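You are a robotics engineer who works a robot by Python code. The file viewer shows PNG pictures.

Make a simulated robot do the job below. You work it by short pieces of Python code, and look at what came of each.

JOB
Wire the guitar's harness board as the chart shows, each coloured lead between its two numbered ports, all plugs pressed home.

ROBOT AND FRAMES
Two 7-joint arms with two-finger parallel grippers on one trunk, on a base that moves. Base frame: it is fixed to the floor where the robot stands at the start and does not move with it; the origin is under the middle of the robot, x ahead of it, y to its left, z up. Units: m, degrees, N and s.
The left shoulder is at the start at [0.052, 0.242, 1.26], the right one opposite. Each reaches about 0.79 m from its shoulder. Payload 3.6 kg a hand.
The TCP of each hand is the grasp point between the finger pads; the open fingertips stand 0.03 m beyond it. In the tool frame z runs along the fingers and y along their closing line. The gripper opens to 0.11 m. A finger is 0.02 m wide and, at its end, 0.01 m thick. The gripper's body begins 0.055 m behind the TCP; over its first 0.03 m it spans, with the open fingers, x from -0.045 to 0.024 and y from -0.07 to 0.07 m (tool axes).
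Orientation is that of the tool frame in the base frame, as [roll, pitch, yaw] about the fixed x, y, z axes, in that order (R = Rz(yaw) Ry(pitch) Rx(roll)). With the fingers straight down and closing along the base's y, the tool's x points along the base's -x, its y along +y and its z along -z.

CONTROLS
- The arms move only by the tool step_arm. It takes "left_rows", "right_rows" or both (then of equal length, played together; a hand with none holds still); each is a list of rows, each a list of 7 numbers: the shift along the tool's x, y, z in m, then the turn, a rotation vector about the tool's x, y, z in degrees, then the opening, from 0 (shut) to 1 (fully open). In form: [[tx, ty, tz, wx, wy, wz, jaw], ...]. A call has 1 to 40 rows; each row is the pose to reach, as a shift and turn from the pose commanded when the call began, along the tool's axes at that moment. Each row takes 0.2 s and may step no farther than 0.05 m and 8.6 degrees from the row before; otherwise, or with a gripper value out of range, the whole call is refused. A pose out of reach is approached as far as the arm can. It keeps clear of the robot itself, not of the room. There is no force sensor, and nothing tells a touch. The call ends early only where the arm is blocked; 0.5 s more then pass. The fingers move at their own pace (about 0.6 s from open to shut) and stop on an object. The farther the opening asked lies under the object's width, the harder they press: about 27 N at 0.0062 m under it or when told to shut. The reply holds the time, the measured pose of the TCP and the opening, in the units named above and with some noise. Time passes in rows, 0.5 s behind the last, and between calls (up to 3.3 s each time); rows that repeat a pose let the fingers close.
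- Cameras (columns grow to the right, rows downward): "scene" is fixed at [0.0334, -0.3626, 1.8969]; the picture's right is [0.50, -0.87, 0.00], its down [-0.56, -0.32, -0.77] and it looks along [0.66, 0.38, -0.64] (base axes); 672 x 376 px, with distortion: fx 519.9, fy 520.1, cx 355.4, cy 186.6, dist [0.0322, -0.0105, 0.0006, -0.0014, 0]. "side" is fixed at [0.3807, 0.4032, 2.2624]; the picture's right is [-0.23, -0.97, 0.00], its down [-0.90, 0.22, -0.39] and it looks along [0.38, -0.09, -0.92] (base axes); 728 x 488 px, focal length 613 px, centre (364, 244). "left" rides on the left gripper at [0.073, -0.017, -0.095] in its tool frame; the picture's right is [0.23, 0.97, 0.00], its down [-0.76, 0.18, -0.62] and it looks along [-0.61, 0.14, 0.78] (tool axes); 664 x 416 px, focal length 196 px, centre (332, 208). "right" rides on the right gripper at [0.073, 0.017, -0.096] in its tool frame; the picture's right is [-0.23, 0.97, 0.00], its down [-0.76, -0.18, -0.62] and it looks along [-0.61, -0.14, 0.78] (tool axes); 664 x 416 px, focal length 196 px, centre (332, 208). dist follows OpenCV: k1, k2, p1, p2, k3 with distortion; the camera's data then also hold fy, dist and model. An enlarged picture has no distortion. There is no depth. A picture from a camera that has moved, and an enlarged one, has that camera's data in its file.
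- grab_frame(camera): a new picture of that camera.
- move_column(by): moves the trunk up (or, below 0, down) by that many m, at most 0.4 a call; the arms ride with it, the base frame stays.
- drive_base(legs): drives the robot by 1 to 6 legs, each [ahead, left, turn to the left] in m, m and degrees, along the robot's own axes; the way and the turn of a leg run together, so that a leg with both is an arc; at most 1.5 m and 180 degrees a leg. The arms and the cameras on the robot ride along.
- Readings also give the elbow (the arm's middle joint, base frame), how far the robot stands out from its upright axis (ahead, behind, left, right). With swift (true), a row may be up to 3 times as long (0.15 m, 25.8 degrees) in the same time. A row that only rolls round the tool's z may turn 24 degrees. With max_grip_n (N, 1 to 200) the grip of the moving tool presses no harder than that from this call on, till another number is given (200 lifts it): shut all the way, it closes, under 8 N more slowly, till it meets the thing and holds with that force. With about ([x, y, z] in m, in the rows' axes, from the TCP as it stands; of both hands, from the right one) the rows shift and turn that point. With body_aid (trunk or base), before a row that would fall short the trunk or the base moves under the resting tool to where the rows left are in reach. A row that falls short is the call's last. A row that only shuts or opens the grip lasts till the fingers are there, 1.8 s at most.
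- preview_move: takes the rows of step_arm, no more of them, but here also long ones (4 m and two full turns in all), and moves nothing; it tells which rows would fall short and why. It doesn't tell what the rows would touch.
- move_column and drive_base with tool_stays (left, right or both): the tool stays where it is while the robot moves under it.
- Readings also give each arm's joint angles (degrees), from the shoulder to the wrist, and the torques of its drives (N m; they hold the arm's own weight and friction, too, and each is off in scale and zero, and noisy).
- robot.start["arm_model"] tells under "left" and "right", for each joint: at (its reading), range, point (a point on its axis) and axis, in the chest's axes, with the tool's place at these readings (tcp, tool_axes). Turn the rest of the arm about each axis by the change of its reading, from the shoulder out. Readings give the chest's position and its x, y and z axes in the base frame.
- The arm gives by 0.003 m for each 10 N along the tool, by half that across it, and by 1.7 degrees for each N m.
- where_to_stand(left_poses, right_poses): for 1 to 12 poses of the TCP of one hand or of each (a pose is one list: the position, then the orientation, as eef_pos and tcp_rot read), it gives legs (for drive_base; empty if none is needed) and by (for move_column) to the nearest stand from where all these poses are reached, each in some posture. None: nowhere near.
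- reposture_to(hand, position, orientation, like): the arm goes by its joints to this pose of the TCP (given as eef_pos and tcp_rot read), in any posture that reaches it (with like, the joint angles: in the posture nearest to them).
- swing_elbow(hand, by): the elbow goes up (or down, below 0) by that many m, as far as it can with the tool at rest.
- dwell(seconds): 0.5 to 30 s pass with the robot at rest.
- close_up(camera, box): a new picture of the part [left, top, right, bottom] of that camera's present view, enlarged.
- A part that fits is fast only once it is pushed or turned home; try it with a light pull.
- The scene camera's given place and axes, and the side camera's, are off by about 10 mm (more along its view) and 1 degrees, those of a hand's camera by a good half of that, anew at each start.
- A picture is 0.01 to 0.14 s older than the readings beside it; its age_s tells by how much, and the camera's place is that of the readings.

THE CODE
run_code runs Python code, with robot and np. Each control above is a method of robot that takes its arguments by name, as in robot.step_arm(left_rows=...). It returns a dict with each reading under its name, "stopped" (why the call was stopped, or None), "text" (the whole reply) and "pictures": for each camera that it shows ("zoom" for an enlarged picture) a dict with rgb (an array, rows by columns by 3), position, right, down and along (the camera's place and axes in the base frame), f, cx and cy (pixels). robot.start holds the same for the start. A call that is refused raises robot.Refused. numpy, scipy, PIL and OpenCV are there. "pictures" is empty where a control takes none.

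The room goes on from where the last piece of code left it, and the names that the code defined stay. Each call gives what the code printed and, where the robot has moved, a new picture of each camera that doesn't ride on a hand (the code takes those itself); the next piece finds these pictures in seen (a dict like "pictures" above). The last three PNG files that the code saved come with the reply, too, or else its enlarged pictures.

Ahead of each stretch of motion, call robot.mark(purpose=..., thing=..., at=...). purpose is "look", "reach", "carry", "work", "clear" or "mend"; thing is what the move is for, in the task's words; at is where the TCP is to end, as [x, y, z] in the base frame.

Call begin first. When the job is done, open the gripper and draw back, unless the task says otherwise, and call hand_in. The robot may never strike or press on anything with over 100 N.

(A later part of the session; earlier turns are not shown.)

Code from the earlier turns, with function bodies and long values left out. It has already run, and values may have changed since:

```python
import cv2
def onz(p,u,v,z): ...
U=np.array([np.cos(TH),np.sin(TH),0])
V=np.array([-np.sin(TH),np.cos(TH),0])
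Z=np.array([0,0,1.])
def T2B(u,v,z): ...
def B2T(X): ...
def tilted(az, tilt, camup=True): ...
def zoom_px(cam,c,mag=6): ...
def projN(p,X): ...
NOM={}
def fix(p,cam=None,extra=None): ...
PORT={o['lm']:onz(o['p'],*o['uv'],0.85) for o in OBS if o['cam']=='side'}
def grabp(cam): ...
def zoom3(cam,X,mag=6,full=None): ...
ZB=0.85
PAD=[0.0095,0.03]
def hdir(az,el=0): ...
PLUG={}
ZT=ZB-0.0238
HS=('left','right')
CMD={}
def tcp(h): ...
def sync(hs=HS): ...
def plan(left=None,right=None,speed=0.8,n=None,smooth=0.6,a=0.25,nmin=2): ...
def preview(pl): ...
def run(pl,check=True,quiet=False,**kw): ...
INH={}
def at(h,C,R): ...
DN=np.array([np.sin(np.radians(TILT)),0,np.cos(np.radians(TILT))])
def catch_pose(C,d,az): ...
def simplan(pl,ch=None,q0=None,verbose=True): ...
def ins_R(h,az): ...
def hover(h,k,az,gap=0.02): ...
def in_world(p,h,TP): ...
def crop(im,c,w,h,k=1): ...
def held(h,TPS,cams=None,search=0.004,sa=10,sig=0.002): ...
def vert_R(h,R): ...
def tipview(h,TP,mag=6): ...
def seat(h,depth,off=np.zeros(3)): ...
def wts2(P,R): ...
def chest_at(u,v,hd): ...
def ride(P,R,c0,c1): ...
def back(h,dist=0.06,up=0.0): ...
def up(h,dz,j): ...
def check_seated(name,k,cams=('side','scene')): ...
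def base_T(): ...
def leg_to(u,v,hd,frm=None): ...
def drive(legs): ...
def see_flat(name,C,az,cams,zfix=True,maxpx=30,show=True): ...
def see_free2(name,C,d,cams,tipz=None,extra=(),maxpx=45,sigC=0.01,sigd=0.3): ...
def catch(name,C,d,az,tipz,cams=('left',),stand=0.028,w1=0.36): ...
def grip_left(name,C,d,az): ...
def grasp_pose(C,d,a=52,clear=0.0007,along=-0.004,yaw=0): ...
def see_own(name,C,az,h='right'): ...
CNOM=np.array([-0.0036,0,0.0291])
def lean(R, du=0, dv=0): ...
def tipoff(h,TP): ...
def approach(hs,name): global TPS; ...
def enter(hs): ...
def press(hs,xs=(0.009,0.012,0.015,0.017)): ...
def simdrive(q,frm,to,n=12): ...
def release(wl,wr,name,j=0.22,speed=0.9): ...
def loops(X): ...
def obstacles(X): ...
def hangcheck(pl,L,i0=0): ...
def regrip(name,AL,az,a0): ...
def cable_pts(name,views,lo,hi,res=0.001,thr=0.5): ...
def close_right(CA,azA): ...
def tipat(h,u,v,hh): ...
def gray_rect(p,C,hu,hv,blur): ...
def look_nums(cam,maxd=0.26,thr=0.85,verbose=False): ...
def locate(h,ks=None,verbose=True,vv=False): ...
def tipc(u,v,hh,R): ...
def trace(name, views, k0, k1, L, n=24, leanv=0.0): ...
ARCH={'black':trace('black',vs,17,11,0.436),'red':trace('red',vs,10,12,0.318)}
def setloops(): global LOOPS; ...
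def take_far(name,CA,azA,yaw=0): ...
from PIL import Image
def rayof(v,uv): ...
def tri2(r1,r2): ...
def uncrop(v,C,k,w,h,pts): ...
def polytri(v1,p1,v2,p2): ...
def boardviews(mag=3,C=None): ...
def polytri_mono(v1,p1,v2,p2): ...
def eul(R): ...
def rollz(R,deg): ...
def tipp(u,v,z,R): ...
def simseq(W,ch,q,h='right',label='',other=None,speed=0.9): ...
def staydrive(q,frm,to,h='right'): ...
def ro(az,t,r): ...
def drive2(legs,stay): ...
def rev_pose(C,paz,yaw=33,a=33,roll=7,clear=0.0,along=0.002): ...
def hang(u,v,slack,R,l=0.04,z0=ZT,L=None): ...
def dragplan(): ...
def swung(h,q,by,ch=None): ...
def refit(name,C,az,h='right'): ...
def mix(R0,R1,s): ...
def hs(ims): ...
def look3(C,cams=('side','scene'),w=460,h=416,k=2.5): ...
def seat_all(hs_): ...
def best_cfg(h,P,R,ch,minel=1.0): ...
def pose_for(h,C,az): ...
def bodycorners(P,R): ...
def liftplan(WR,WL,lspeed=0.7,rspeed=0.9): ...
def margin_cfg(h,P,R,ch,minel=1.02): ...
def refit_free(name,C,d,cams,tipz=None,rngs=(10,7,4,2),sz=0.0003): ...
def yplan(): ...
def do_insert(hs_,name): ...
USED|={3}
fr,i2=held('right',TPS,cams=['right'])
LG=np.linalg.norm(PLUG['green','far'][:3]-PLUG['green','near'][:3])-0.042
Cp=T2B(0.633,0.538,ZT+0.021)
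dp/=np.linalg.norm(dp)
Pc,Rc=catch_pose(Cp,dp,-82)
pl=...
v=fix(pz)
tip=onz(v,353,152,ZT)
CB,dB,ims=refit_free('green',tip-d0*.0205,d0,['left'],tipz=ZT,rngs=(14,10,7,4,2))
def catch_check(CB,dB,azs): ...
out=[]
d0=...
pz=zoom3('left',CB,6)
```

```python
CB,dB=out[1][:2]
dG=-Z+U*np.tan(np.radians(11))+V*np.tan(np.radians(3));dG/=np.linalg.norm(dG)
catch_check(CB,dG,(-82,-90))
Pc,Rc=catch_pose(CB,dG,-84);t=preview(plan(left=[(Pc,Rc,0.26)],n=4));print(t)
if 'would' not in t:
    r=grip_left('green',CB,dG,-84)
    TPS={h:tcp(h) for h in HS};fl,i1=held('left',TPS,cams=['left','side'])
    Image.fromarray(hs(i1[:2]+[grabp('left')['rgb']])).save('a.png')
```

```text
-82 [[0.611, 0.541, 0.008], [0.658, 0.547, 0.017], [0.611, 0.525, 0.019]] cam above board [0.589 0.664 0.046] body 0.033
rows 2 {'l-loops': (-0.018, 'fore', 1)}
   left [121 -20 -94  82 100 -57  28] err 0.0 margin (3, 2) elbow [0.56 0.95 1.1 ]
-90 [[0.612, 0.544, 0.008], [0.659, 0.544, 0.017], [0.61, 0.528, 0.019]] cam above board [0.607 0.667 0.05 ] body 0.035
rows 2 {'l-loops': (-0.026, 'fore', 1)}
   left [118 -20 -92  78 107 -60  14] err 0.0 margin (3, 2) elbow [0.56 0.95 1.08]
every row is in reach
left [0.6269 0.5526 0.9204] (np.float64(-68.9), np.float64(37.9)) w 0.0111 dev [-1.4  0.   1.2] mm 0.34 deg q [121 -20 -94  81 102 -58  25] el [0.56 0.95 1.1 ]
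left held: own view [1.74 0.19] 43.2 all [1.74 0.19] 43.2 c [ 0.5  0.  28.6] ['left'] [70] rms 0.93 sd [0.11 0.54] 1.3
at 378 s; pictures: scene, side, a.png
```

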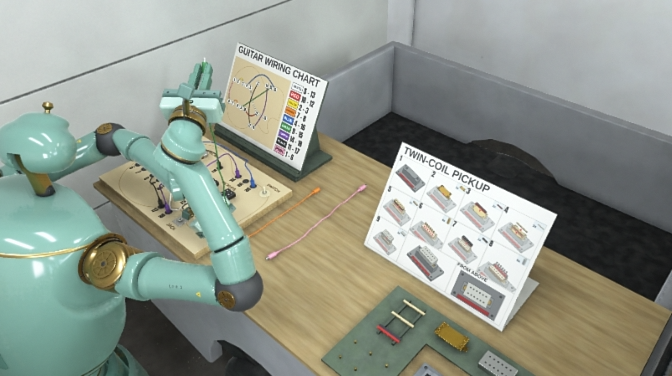

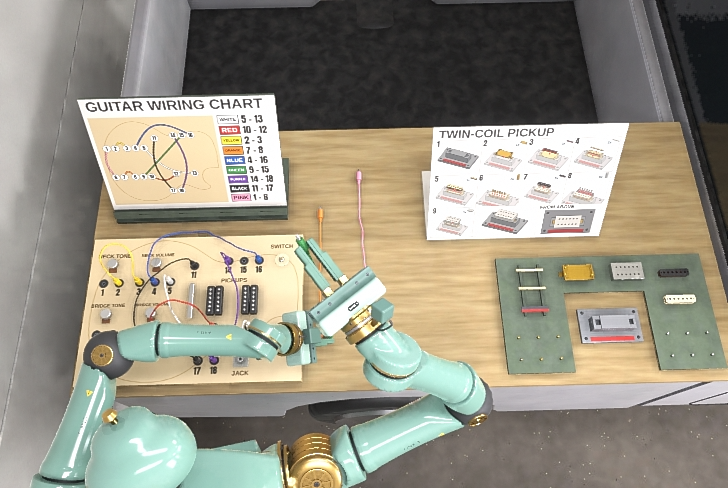

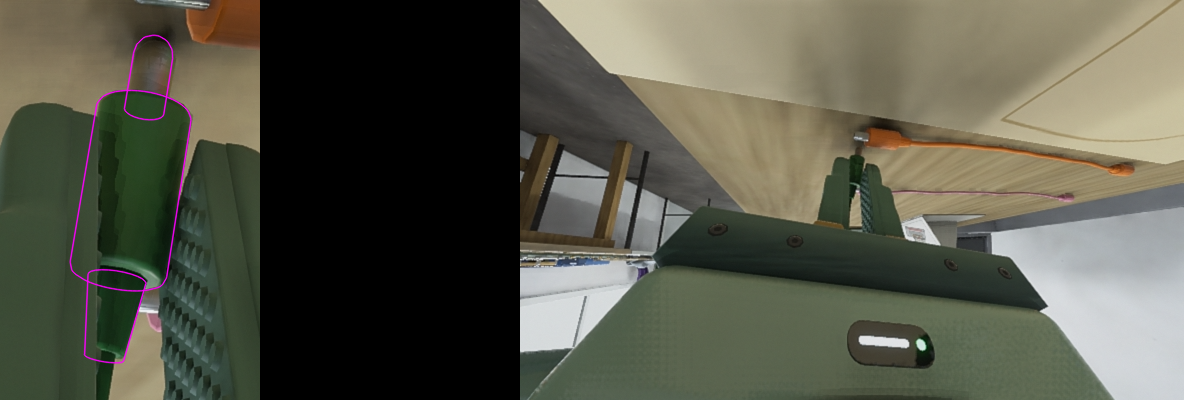

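```python
INH['left']=(fl[0],np.array([np.sin(np.radians(41)),0,np.cos(np.radians(41))]));sync()
WL=[at('left',T2B(0.628,0.575,0.98),tilted(-76,42,False)),at('left',T2B(0.63,0.635,1.08),tilted(-72,44,False)),at('left',T2B(0.64,0.74,1.125),tilted(-66,44,False)),at('left',T2B(0.65,0.90,1.125),lean(ins_R('left',-68),8,4)),at('left',T2B(0.65,0.96,1.04),lean(ins_R('left',-76),8,4)),(*hover('left',9,-79),0.,1.6)]
WR=[at('right',T2B(0.73,0.535,1.37),rollz(tilted(42,96),35)),at('right',T2B(0.81,0.57,1.29),rollz(tilted(48,78),100)),at('right',T2B(0.835,0.66,1.16),rollz(tilted(50,52),165)),at('right',T2B(0.822,0.73,1.05),lean(ins_R('right',48),8,6)),(*hover('right',15,48),0.,1.8)]
pl=plan(left=WL,right=WR,speed=0.95);q,b=simplan(pl);print(preview(pl))
for a,b_ in list(zip(pl['left'],pl['right']))[::3]:print(np.round(B2T(a[0]+a[1]@INH['left'][0]),3),np.round(B2T(b_[0]+b_[1]@INH['right'][0]),3),np.round(B2T(-b_[1]@INH['right'][1]),2))
```

```text
rows 39 {'l-wall': (0.075, 'upper', 38), 'l-loops': (-0.02, 'fore', 0), 'r-loops': (0.001, 'finger', 35)}
   left [105  51 -72 115 135 -80  -3] err 0.0002 margin (3, 2) elbow [0.44 1.29 1.03]
   right [ 130   49 -103  108  107  -63   42] err 0.0001 margin (27, 4) elbow [0.59 0.38 1.11]
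   plug distance [0.51 0.51 0.5  0.49 0.48 0.46 0.44 0.42 0.39 0.37 0.34 0.32 0.31 0.3
 0.29 0.29 0.29 0.3  0.3  0.3  0.31 0.31 0.32 0.33 0.33 0.34 0.33 0.32
 0.31 0.29 0.28 0.28 0.27 0.27 0.27 0.27 0.27 0.27 0.27]
every row is in reach
[0.633 0.537 0.898] [0.648 0.551 1.407] [-0.44 -0.35 -0.83]
[0.632 0.543 0.911] [0.658 0.549 1.403] [-0.49 -0.33 -0.81]
[0.63  0.563 0.953] [0.69  0.543 1.388] [-0.63 -0.27 -0.73]
[0.629 0.597 1.016] [0.735 0.538 1.365] [-0.82 -0.21 -0.54]
[0.631 0.641 1.075] [0.765 0.549 1.336] [-0.96 -0.13 -0.25]
[0.637 0.706 1.11 ] [0.793 0.562 1.307] [-0.99 -0.13  0.08]
[0.642 0.779 1.124] [0.814 0.583 1.272] [-0.91 -0.11  0.4 ]
[0.647 0.853 1.124] [0.824 0.614 1.226] [-0.72 -0.05  0.69]
[0.65  0.915 1.099] [0.832 0.646 1.18 ] [-0.43 -0.07  0.9 ]
[0.65  0.952 1.042] [0.83  0.692 1.109] [-0.1   0.01  1.  ]
[0.651 0.952 0.994] [0.822 0.732 1.025] [0.1  0.08 0.99]
[0.651 0.946 0.959] [0.821 0.737 0.969] [0.03 0.03 1.  ]
[0.651 0.944 0.945] [0.821 0.739 0.946] [0. 0. 1.]
at 378 s; pictures: scene, side
```

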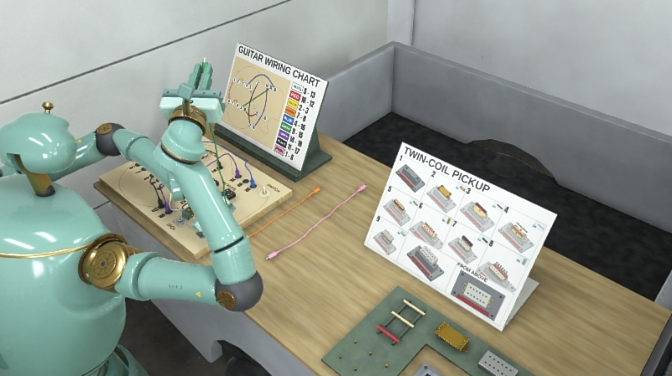

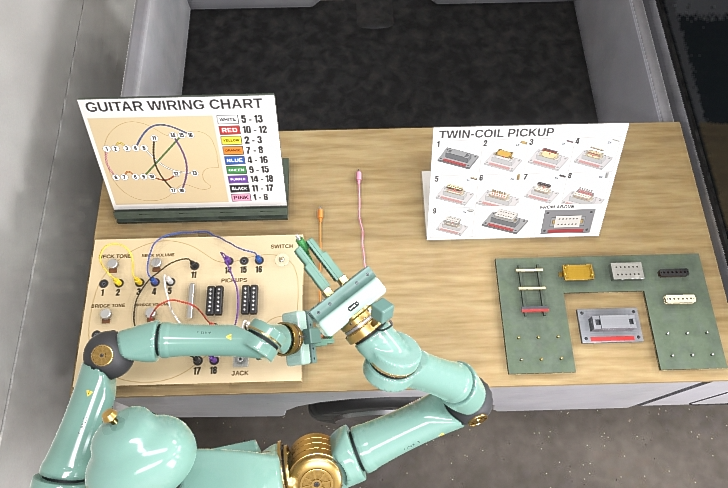

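```python
WL[0]=at('left',T2B(0.63,0.56,0.985),tilted(-74,43,False));WL[1]=at('left',T2B(0.635,0.61,1.09),tilted(-72,45,False));WL[2]=at('left',T2B(0.642,0.73,1.128),tilted(-66,44,False))
pl=plan(left=WL,right=WR,speed=0.95);q,b=simplan(pl)
robot.mark(purpose='carry',thing='green lead to ports 9 and 15',at=list(WL[-1][0]))
r=run(pl)
def measure_both():
    global TPS,fl,fr
    TPS={h:locate(h) for h in HS};fl,i1=held('left',TPS);fr,i2=held('right',TPS)
    Image.fromarray(np.vstack([np.hstack(i1),np.hstack(i2)])).save('a.png')
    BV=boardviews(3.2,T2B(0.72,0.88,1.0));Image.fromarray(hs([BV[0]['rgb'][50:],BV[1]['rgb']])).save('b.png')
    Image.fromarray(np.hstack([grabp('left')['rgb'],grabp('right')['rgb']])).save('c.png')
if r:
    TG={'left':9,'right':15};measure_both()
```

```text
rows 39 {'l-wall': (0.075, 'upper', 34), 'l-loops': (-0.02, 'fore', 0), 'r-loops': (0.001, 'finger', 35)}
   left [104  51 -71 115 135 -81  -2] err 0.0002 margin (3, 2) elbow [0.44 1.29 1.03]
   right [ 130   49 -103  108  107  -63   42] err 0.0001 margin (27, 4) elbow [0.59 0.38 1.11]
   plug distance [0.51 0.51 0.5  0.49 0.48 0.46 0.44 0.41 0.39 0.36 0.33 0.31 0.29 0.28
 0.28 0.28 0.28 0.29 0.29 0.29 0.3  0.31 0.31 0.32 0.33 0.33 0.33 0.32
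 0.3  0.29 0.28 0.28 0.27 0.27 0.27 0.27 0.27 0.27 0.27]
left [0.6498 0.9613 0.9651] (np.float64(-78.9), np.float64(40.7)) w 0.011 dev [ 1.9 -0.3  0.2] mm 0.41 deg q [102  50 -69 115 134 -82  -1] el [0.44 1.29 1.03]
right [0.8067 0.7268 0.9639] (np.float64(48.5), np.float64(37.5)) w 0.0103 dev [-0.5  2.4 -0.6] mm 0.37 deg q [ 129   49 -103  108  107  -63   41] el [0.59 0.38 1.12]
left marks p8 p9 2 3 4 5 8 | maxres 0.4 vs cmd [ 2.65 -0.49  1.44]
right marks p15 5 11 14 15 16 pickups | maxres 0.5 vs cmd [-1.26  1.24 -1.21]
left held: own view [0.01 0.41] 40.9 all [0.04 1.16] 42.3 c [ 0.   0.1 29.7] ['left', 'side', 'scene'] [65, 38, 55] rms 0.32 sd [0.08 0.08] 0.5
right held: own view [-0.04  0.12] 37.5 all [-0.04  0.12] 37.5 c [-2.8 -0.1 29.5] ['right'] [64] rms 0.84 sd [0.1  0.48] 1.0
at 386 s; pictures: scene, side, a.png, b.png, c.png
```

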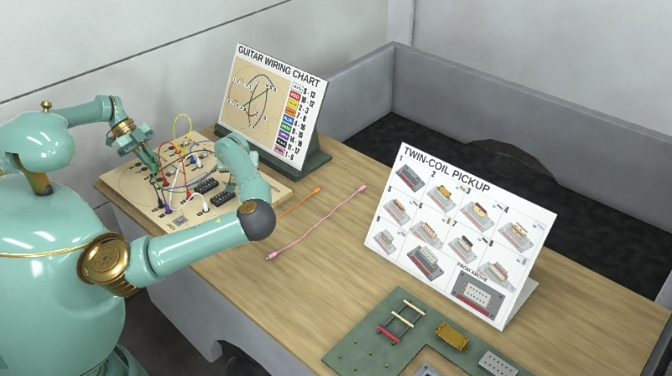

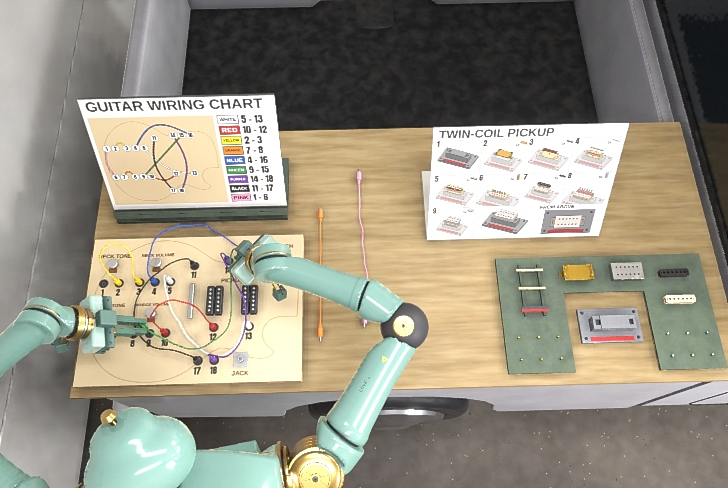

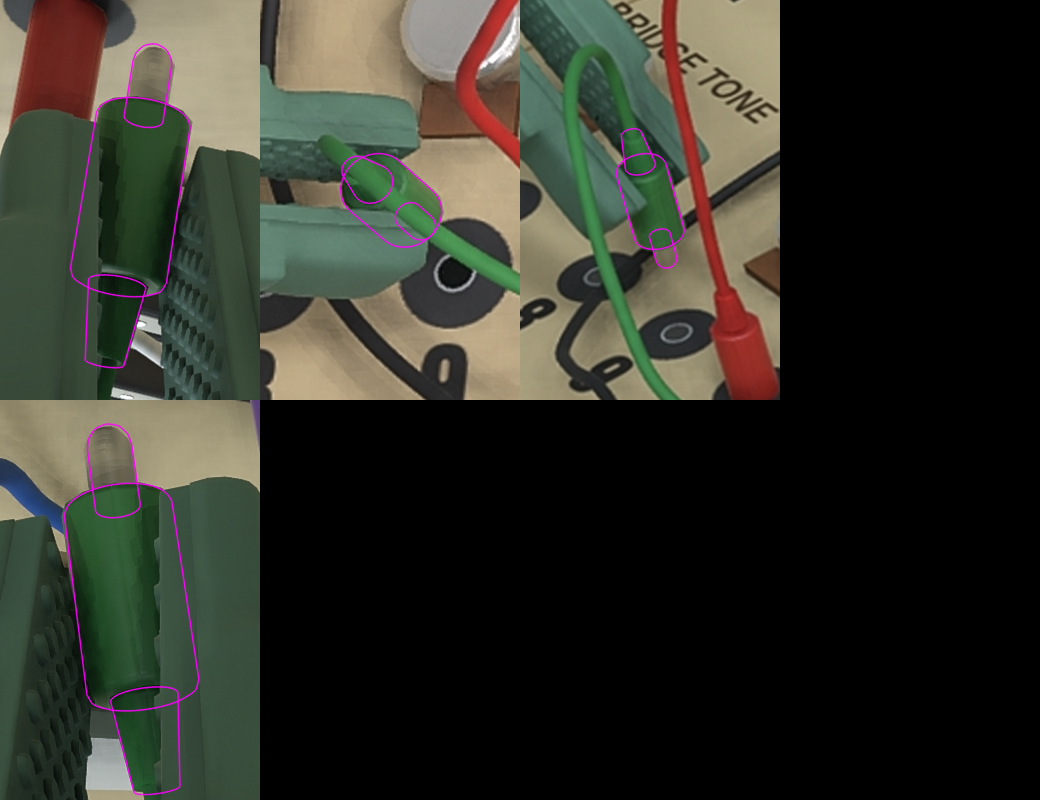

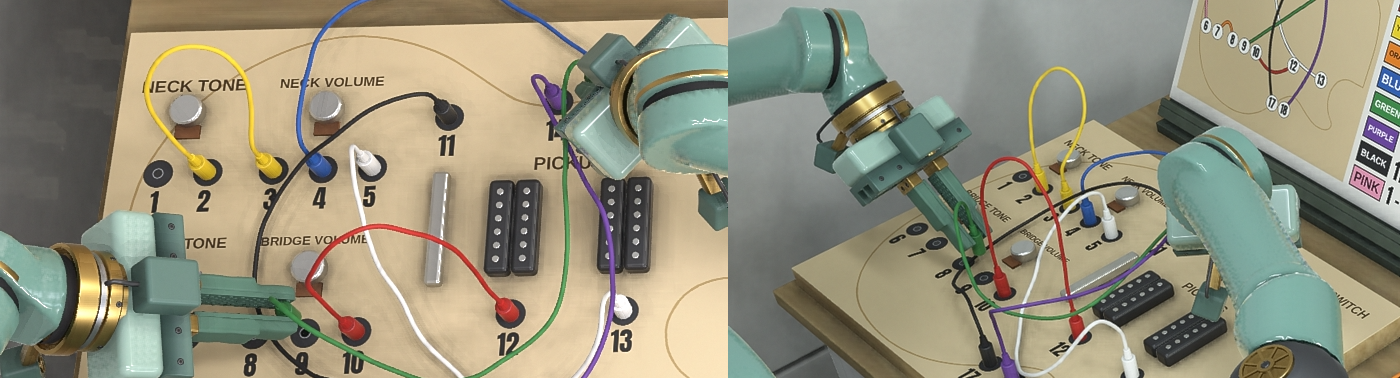

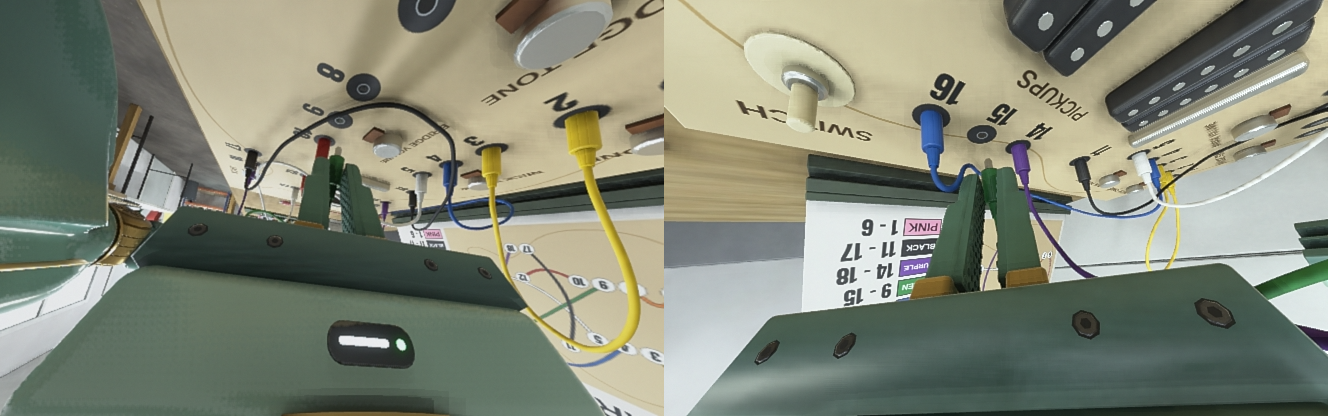

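```python
INH['left']=fl;INH['right']=fr
C=PORT[15]+Z*0.03
fu=in_world(grabp('right'),'right',TPS['right']);vr=in_world(zoom_px('right',projN(fu,C)+[-10,0],4),'right',TPS['right'])
Image.fromarray(cv2.resize(vr['rgb'],None,fx=1.6,fy=1.6,interpolation=cv2.INTER_CUBIC)).save('a.png')
Image.fromarray(hs(look3(C+U*0.02,('side','scene','left'),w=560,h=560,k=2))).save('b.png')
```

```text
at 386 s; pictures: a.png, b.png
```

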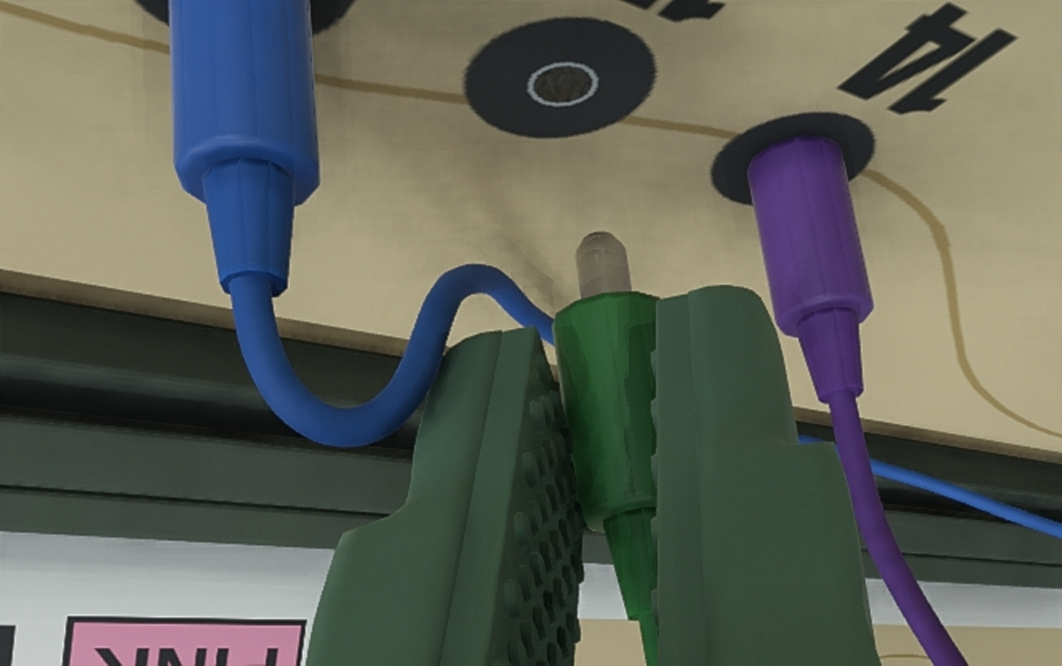

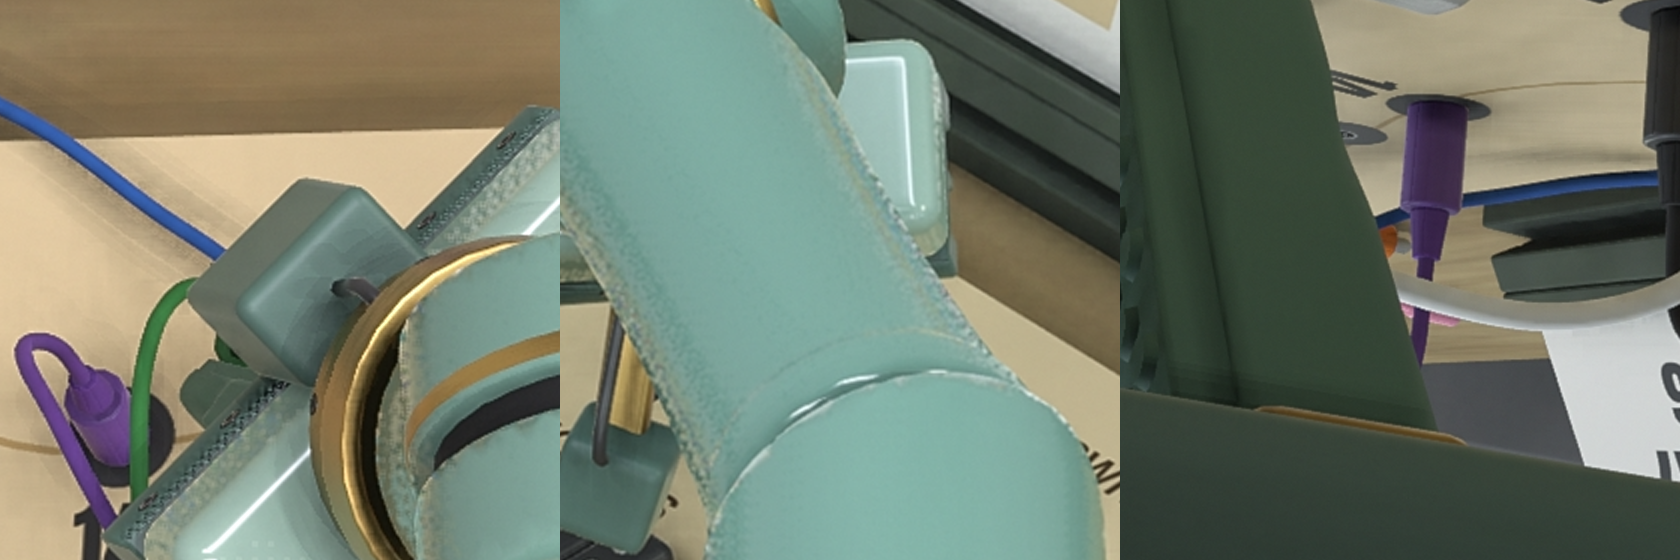

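```python
ims=approach(['left','right'],'green')
fu=in_world(grabp('right'),'right',TPS['right']);vr=in_world(zoom_px('right',projN(fu,PORT[15]+Z*0.02)+[-10,0],4),'right',TPS['right'])
fu=in_world(grabp('left'),'left',TPS['left']);vl=in_world(zoom_px('left',projN(fu,PORT[9]+Z*0.02),3),'left',TPS['left'])
Image.fromarray(hs(ims)).save('a.png');Image.fromarray(hs([vl['rgb'],vr['rgb']])).save('b.png')
```

```text
left marks p7 p8 p9 2 3 4 5 8 9 17 | maxres 0.9 vs cmd [-0.05  0.79 -0.21]
right marks p15 5 11 14 15 16 pickups | maxres 0.5 vs cmd [0.58 1.52 1.27]
left tip vs port [-0.13  0.79  1.78] lean [-0.1  0. ]
right tip vs port [0.51 1.57 3.27] lean [-0.1  0.1]
at 387 s; pictures: scene, side, a.png, b.png
```

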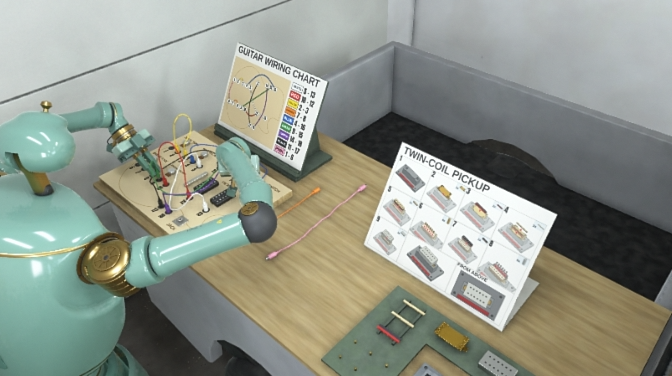

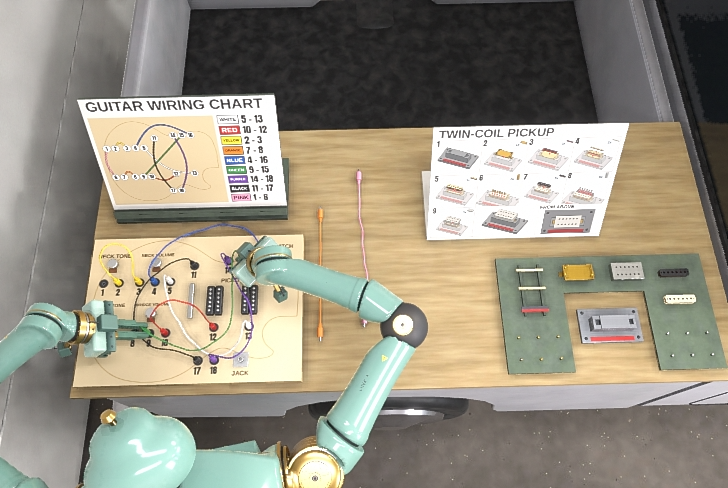

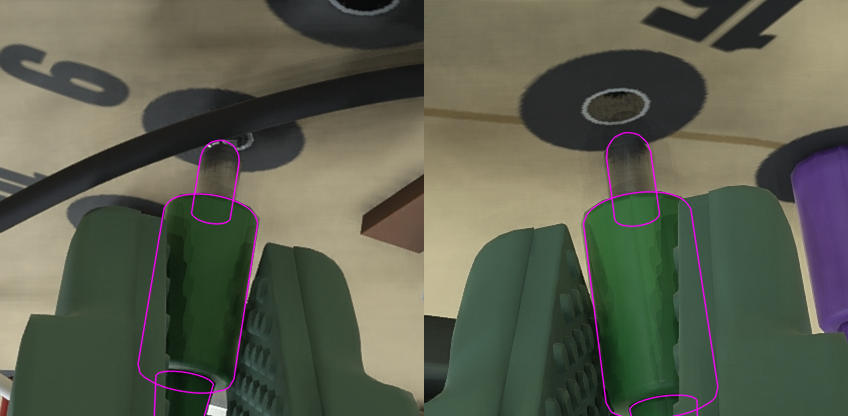

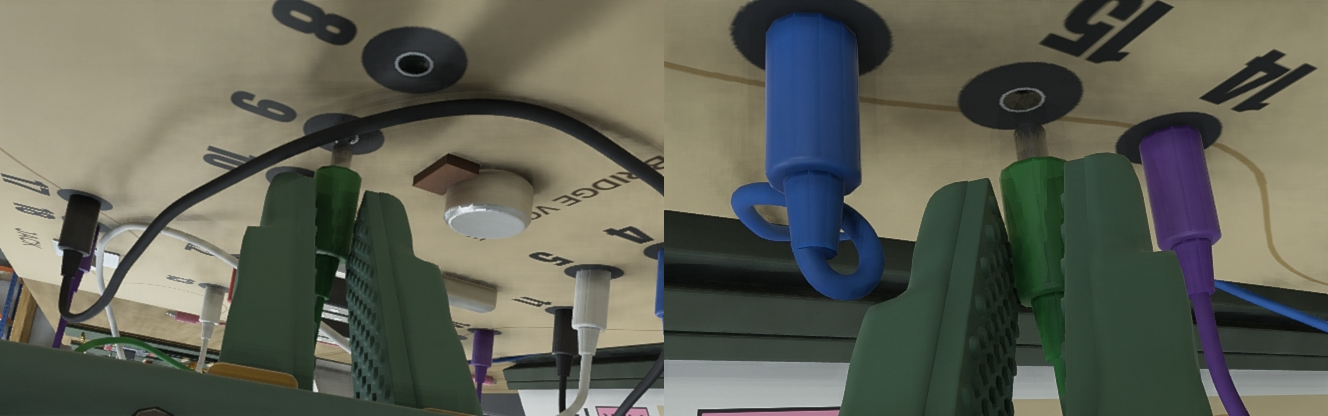

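```python
ims=seat_all(['left','right'])
if all(tipoff(h,TPS[h])[2]<-9 for h in HS):
    robot.mark(purpose='work',thing='green lead: light pull on plugs 9 and 15',at=list(seat('left',0.008)[0]))
    ims+=press(['left','right'],(0.012,0.0078))
Image.fromarray(np.vstack([hs(ims[0::2]),hs(ims[1::2])])).save('a.png')
BV=boardviews(3.2,T2B(0.72,0.84,0.98));Image.fromarray(np.vstack([cv2.resize(v['rgb'],(1200,int(1200*v['rgb'].shape[0]/v['rgb'].shape[1])),interpolation=cv2.INTER_CUBIC) for v in BV])).save('b.png')
```

```text
left marks p7 p8 p9 2 3 4 5 8 9 17 | maxres 0.9 vs cmd [ 0.41 -0.74  2.98]
right marks p15 11 14 15 16 pickups | maxres 0.7 vs cmd [-1.01 -0.07  2.41]
left tip vs port [ 0.39 -0.87 -2.96] lean [-0.  -0.2]
right tip vs port [-0.49  0.17 -3.34] lean [0.8 0.3]
left marks p7 p8 2 3 4 5 8 17 | maxres 0.8 vs cmd [-0.12 -0.14  7.91]
right marks 11 14 15 16 pickups | maxres 0.4 vs cmd [-1.63 -0.67  7.7 ]
left tip vs port [ 0.32 -0.75 -9.76] lean [ 0.5 -0.8]
right tip vs port [-0.41 -0.01 -9.65] lean [1.7 0.9]
left marks p7 p8 8 | maxres 1.2 vs cmd [ 0.37 -0.42 -1.89]
right marks 11 14 15 16 pickups | maxres 0.4 vs cmd [-0.95 -0.26 -2.16]
left tip vs port [ 0.11 -0.37 -9.73] lean [-0.3  0.1]
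right tip vs port [-0.43 -0.03 -9.71] lean [0.8 0.3]
at 390 s; pictures: scene, side, a.png, b.png
```

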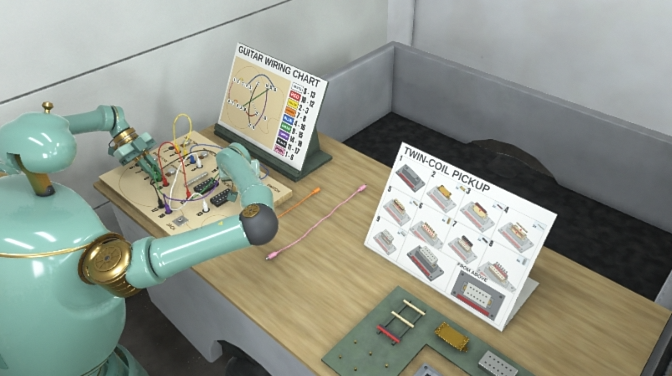

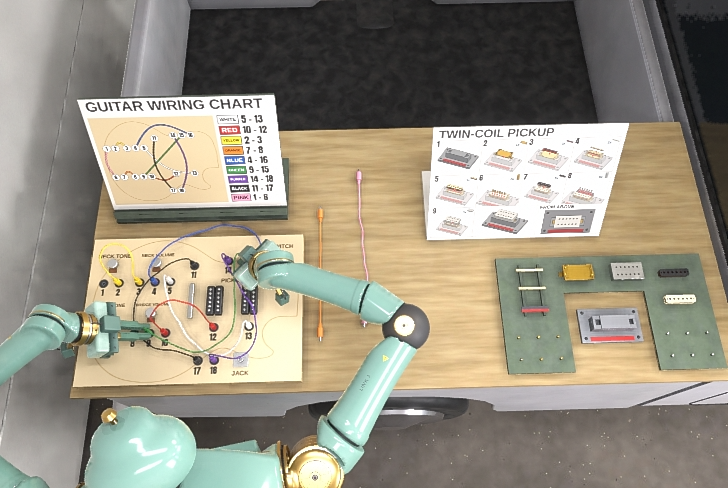

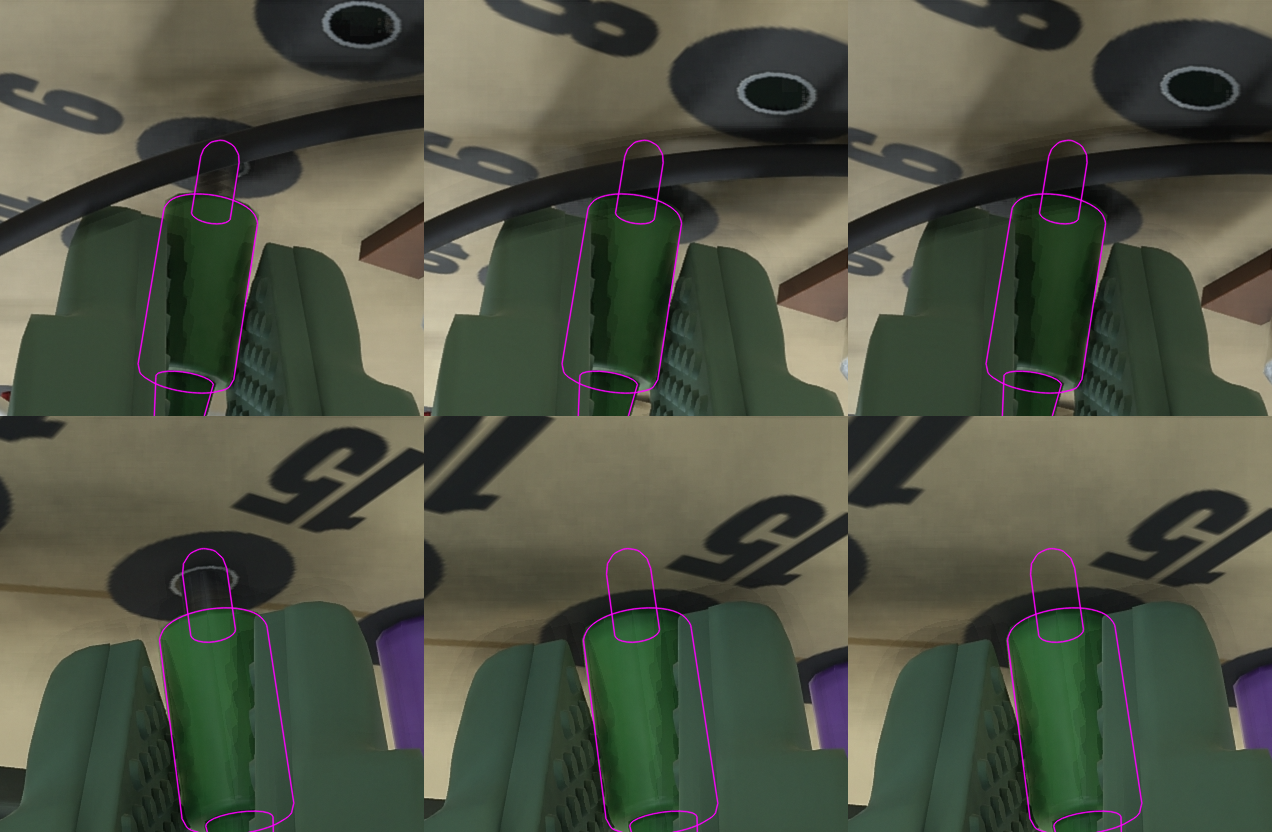

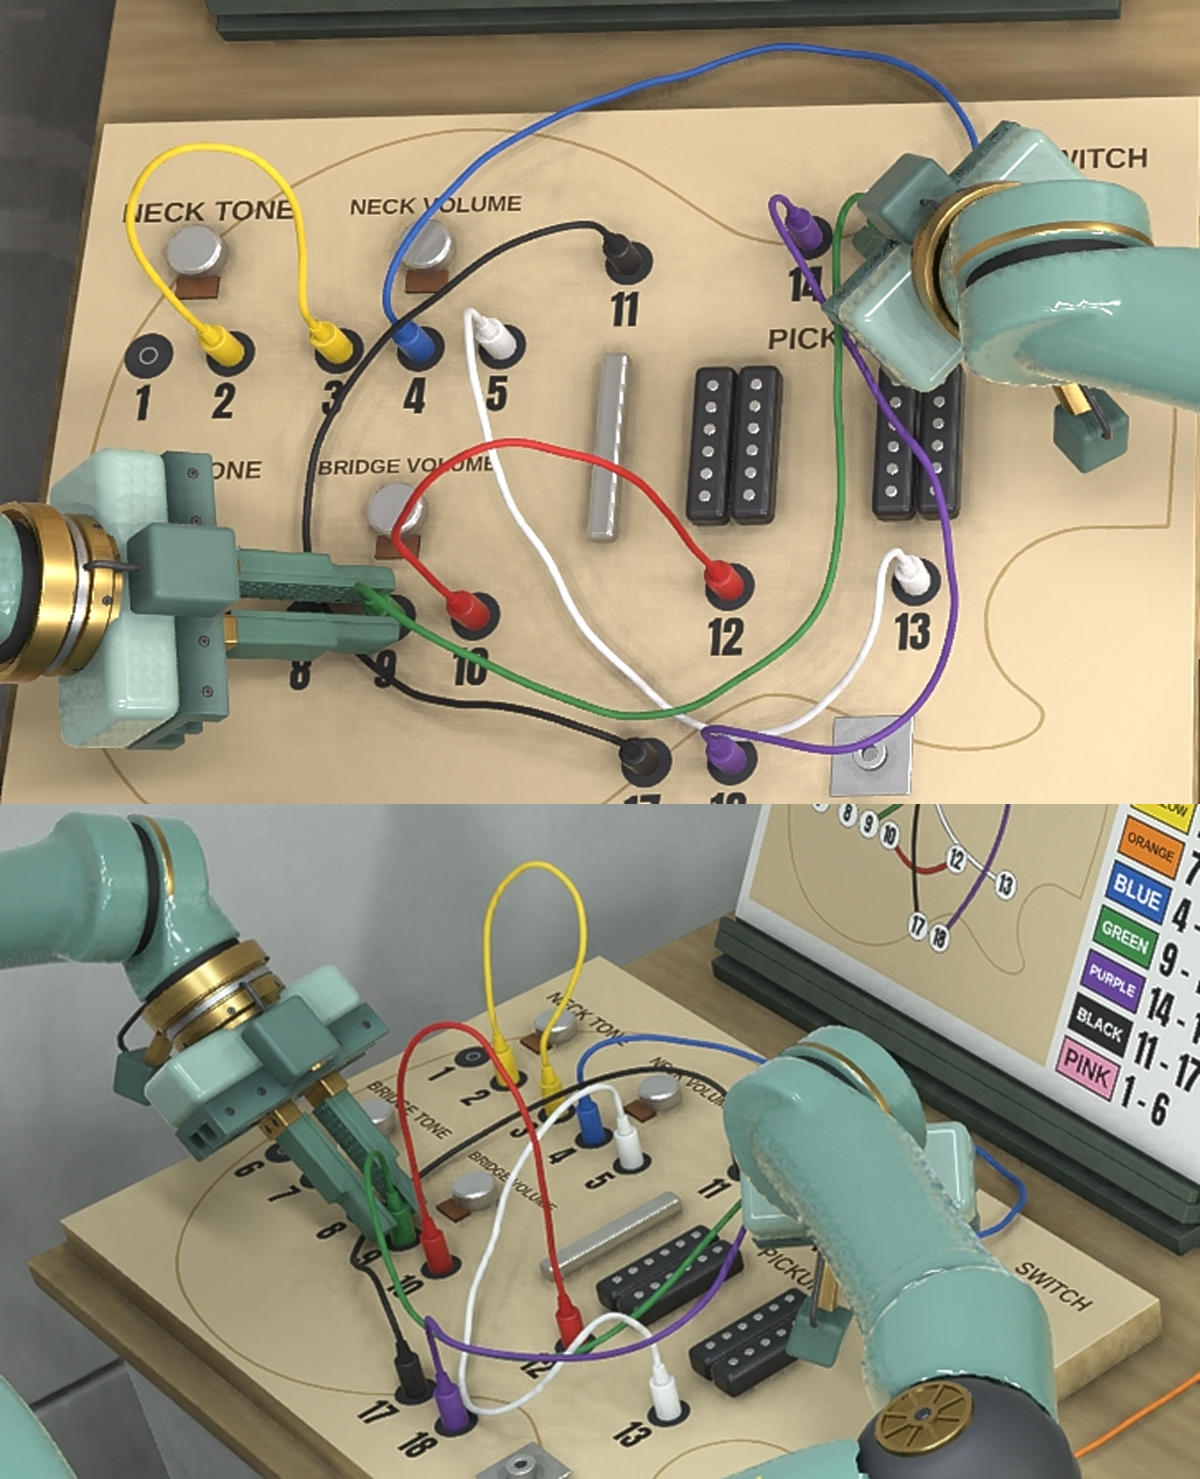

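```python
USED|={9,15}
ARCH['purple']=np.array([[0.587,0.794,0.95],[0.58,0.78,0.975],[0.575,0.73,0.97],[0.61,0.70,0.955],[0.68,0.70,0.945],[0.74,0.725,0.955],[0.79,0.76,0.965],[0.82,0.775,0.95]]).repeat(2,0)
ARCH['green']=np.array([[0.651,0.944,0.955],[0.635,0.92,0.96],[0.61,0.87,0.94],[0.60,0.82,0.925],[0.63,0.77,0.92],[0.70,0.755,0.935],[0.77,0.755,0.965],[0.815,0.745,0.97]]).repeat(2,0);setloops()
CO=PLUG['orange','far'][:3].copy();azO=PLUG['orange','far'][3]
CO,azO,ims=see_flat('orange',CO,azO,['side','scene']);ON,azN,ims2=see_flat('orange',PLUG['orange','near'][:3],PLUG['orange','near'][3],['side']);LO=np.linalg.norm(CO-ON)-0.042;print(LO)
Pg,Rg=grasp_pose(CO,hdir(azO),along=-0.0065)
wr=[(*back('right',0.035,0.006),0.2),(T2B(0.81,0.67,1.03),tilted(45,42,False),0.22),(T2B(0.89,0.575,1.02),rollz(tilted(18,50),55),0.26),(Pg+Z*0.028,Rg,0.26,1.3)]
wl=[(*back('left',0.035,0.006),0.2),(T2B(0.625,1.0,1.06),tilted(-72,44,False),0.3),(T2B(0.60,0.93,1.125),tilted(-66,47,False),0.38)]
pl=plan(left=wl,right=wr,speed=0.97);q,b=simplan(pl);t=preview(pl);print(t)
cl={k:round(float(min(obstacles(bodycorners(P,R))[k].min() for P,R,j in pl['right']+[(Pg,Rg,0)])),3) for k in('chart','board')};print(cl)
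if 'would' not in t and min(cl.values())>0.008:
    r=release(wl,wr,'green',j=0.19,speed=0.97)
    CA,azA,im=see_own('orange',CO,azO)
    ims=check_seated('green',9)+check_seated('green',15)
    Image.fromarray(hs(ims)).save('a.png');Image.fromarray(hs([im,grabp('right')['rgb']])).save('c.png')
    BV=boardviews(3.2,T2B(0.72,0.84,0.98));Image.fromarray(hs([BV[0]['rgb'][80:],BV[1]['rgb']])).save('b.png')
```

```text
orange flat [0.9461 0.5607 0.8841] az,el [ 0.2 -0. ] [101, 95] 0.23
orange flat [0.6481 0.5616 0.8841] az,el [179.4   0. ] [109] 0.33
0.25603383665341495
rows 30 {'l-wall': (0.057, 'upper', 12), 'l-loops': (-0.007, 'finger', 4), 'r arm-board': (0.087, 'wrist', 29), 'r-chart': (0.047, 'finger', 27), 'r-loops': (-0.003, 'finger', 3)}
   left [126  49 -66 119 142 -81  27] err 0.0002 margin (19, 5) elbow [0.43 1.29 1.12]
   right [ 121   57 -105  101   67  -68  -92] err 0.0002 margin (33, 1) elbow [0.58 0.35 1.07]
   plug distance [0.27 0.27 0.27 0.28 0.3  0.33 0.34 0.35 0.37 0.38 0.39 0.4  0.41 0.43
 0.44 0.45 0.46 0.47 0.47 0.48 0.48 0.49 0.5  0.5  0.51 0.51 0.52 0.52
 0.52 0.52]
every row is in reach
{'chart': 0.065, 'board': 0.017}
left [0.6009 0.9301 1.1252] (np.float64(-66.3), np.float64(46.8)) w 0.0414 dev [0.9 0.1 0.2] mm 0.45 deg q [126  49 -65 118 142 -82  28] el [0.44 1.28 1.12]
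right [0.9226 0.5592 0.9305] (np.float64(0.2), np.float64(52.1)) w 0.0282 dev [-0.3 -1.4 -1.7] mm 0.12 deg q [ 120   57 -104  101   67  -68  -92] el [0.58 0.35 1.07]
orange lying [0.9464 0.5595 0.8841] shift [ 0.3 -1.2  0. ] az -0.3 grow 0.07 [98] 0.26
green 9 proud mm -0.16 lean [-0.3  2.3] [60, 73] 0.29
green 15 proud mm -0.12 lean [-0.1 -0.5] [69, 41] 0.24
at 397 s; pictures: scene, side, a.png, c.png, b.png
```

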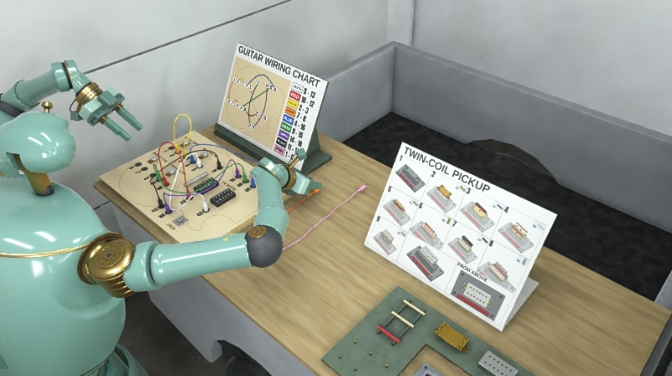

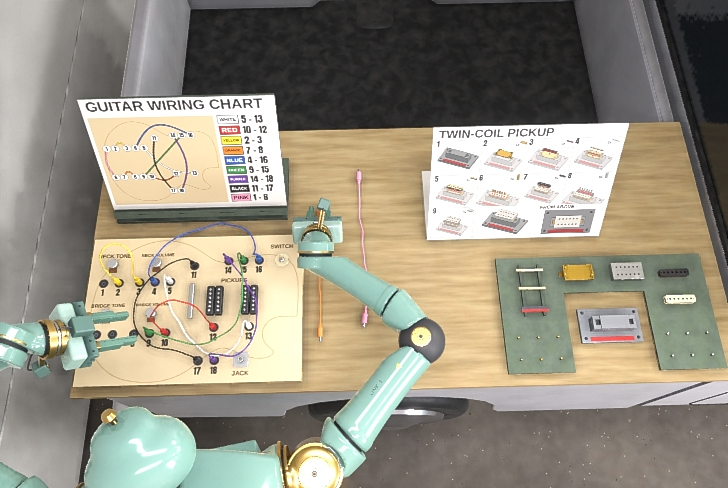

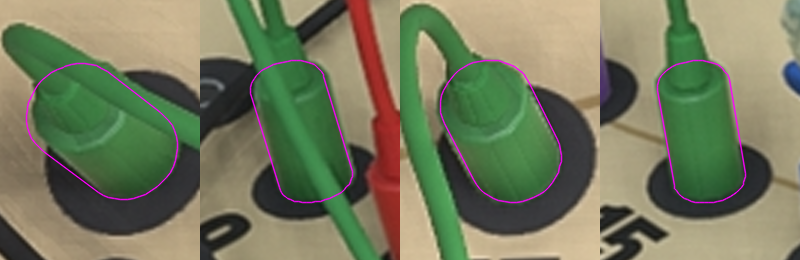

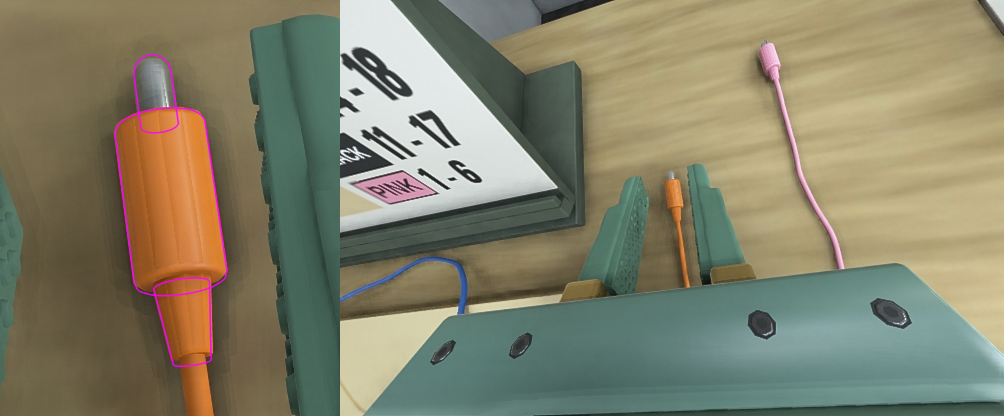

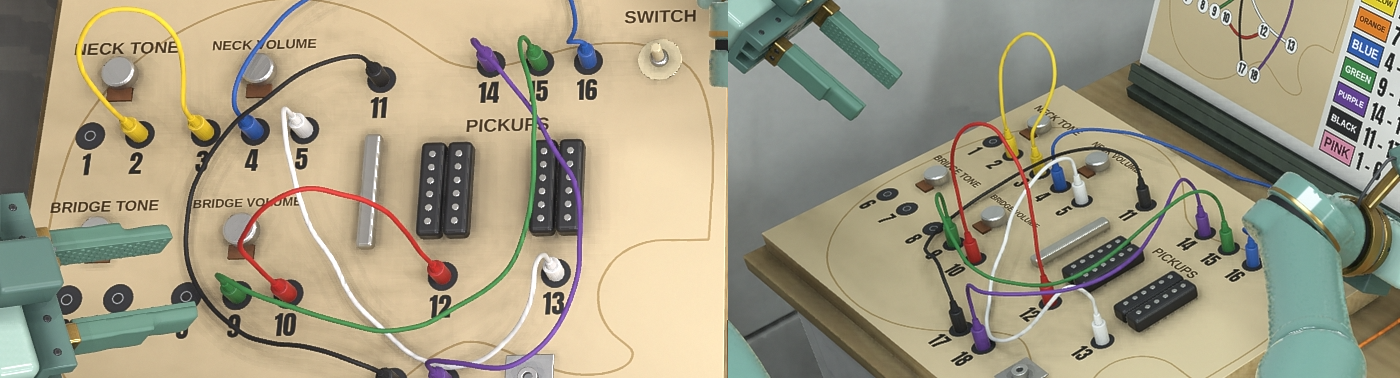

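```python
BV=boardviews(3.0,T2B(0.70,0.83,0.97))
ARCH['purple']=trace('purple',BV,18,14,0.443);ARCH['green']=trace('green',BV,9,15,LG);ARCH['red']=trace('red',BV,10,12,0.318);setloops()
CMD['right']=tcp('right');Pg,Rg=grasp_pose(CA,hdir(azA),clear=0.0003,along=-0.006)
robot.mark(purpose='reach',thing='orange lead',at=list(Pg))
pl=plan(right=[(Pg+Z*0.010-U*0.002,Rg,0.22),(Pg,Rg,0.22)],n=5);pl['right']+=[(Pg,Rg,0.0)];r=run(pl,check=False);INH['right']=(CNOM+DN*0.002,DN.copy())
TPS={h:tcp(h) for h in HS};fr,i2=held('right',TPS,cams=['right']);INH['right']=fr;sync()
Image.fromarray(hs([i2[0],grabp('right')['rgb']])).save('a.png')
ims=[]
for v in BV:
    im=v['rgb'].copy()
    for k in('purple','green'):
        for p in projN(v,np.array([T2B(*x) for x in ARCH[k]])):cv2.circle(im,tuple(np.round(p).astype(int)),1,(255,0,255),-1)
    ims.append(im)
Image.fromarray(hs([ims[0][80:],ims[1]])).save('b.png')
```

```text
purple cost 74 [[0.579, 0.778, 0.983], [0.574, 0.727, 1.013], [0.606, 0.693, 1.009], [0.658, 0.687, 0.997], [0.71, 0.701, 0.994], [0.752, 0.725, 0.997], [0.789, 0.753, 0.992], [0.819, 0.774, 0.95]]
green cost 55 [[0.644, 0.931, 0.97], [0.622, 0.88, 0.977], [0.61, 0.82, 0.966], [0.623, 0.769, 0.964], [0.66, 0.735, 0.974], [0.716, 0.721, 0.99], [0.778, 0.727, 0.996], [0.819, 0.739, 0.954]]
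red cost 17 [[0.652, 0.906, 0.996], [0.659, 0.893, 1.043], [0.668, 0.872, 1.065], [0.675, 0.848, 1.066], [0.676, 0.826, 1.045], [0.672, 0.81, 1.011], [0.665, 0.802, 0.984], [0.661, 0.8, 0.949]]
right [0.9218 0.5606 0.9048] (np.float64(-0.2), np.float64(51.9)) w 0.0106 dev [-1.8  1.   1. ] mm 0.09 deg q [ 117   57 -105  101   62  -66  -90] el [0.58 0.35 1.06]
right held: own view [1.16 0.42] 36.5 all [1.16 0.42] 36.5 c [-1.6  0.1 31.6] ['right'] [62] rms 0.64 sd [0.1  0.48] 0.9
at 399 s; pictures: scene, side, a.png, b.png
```

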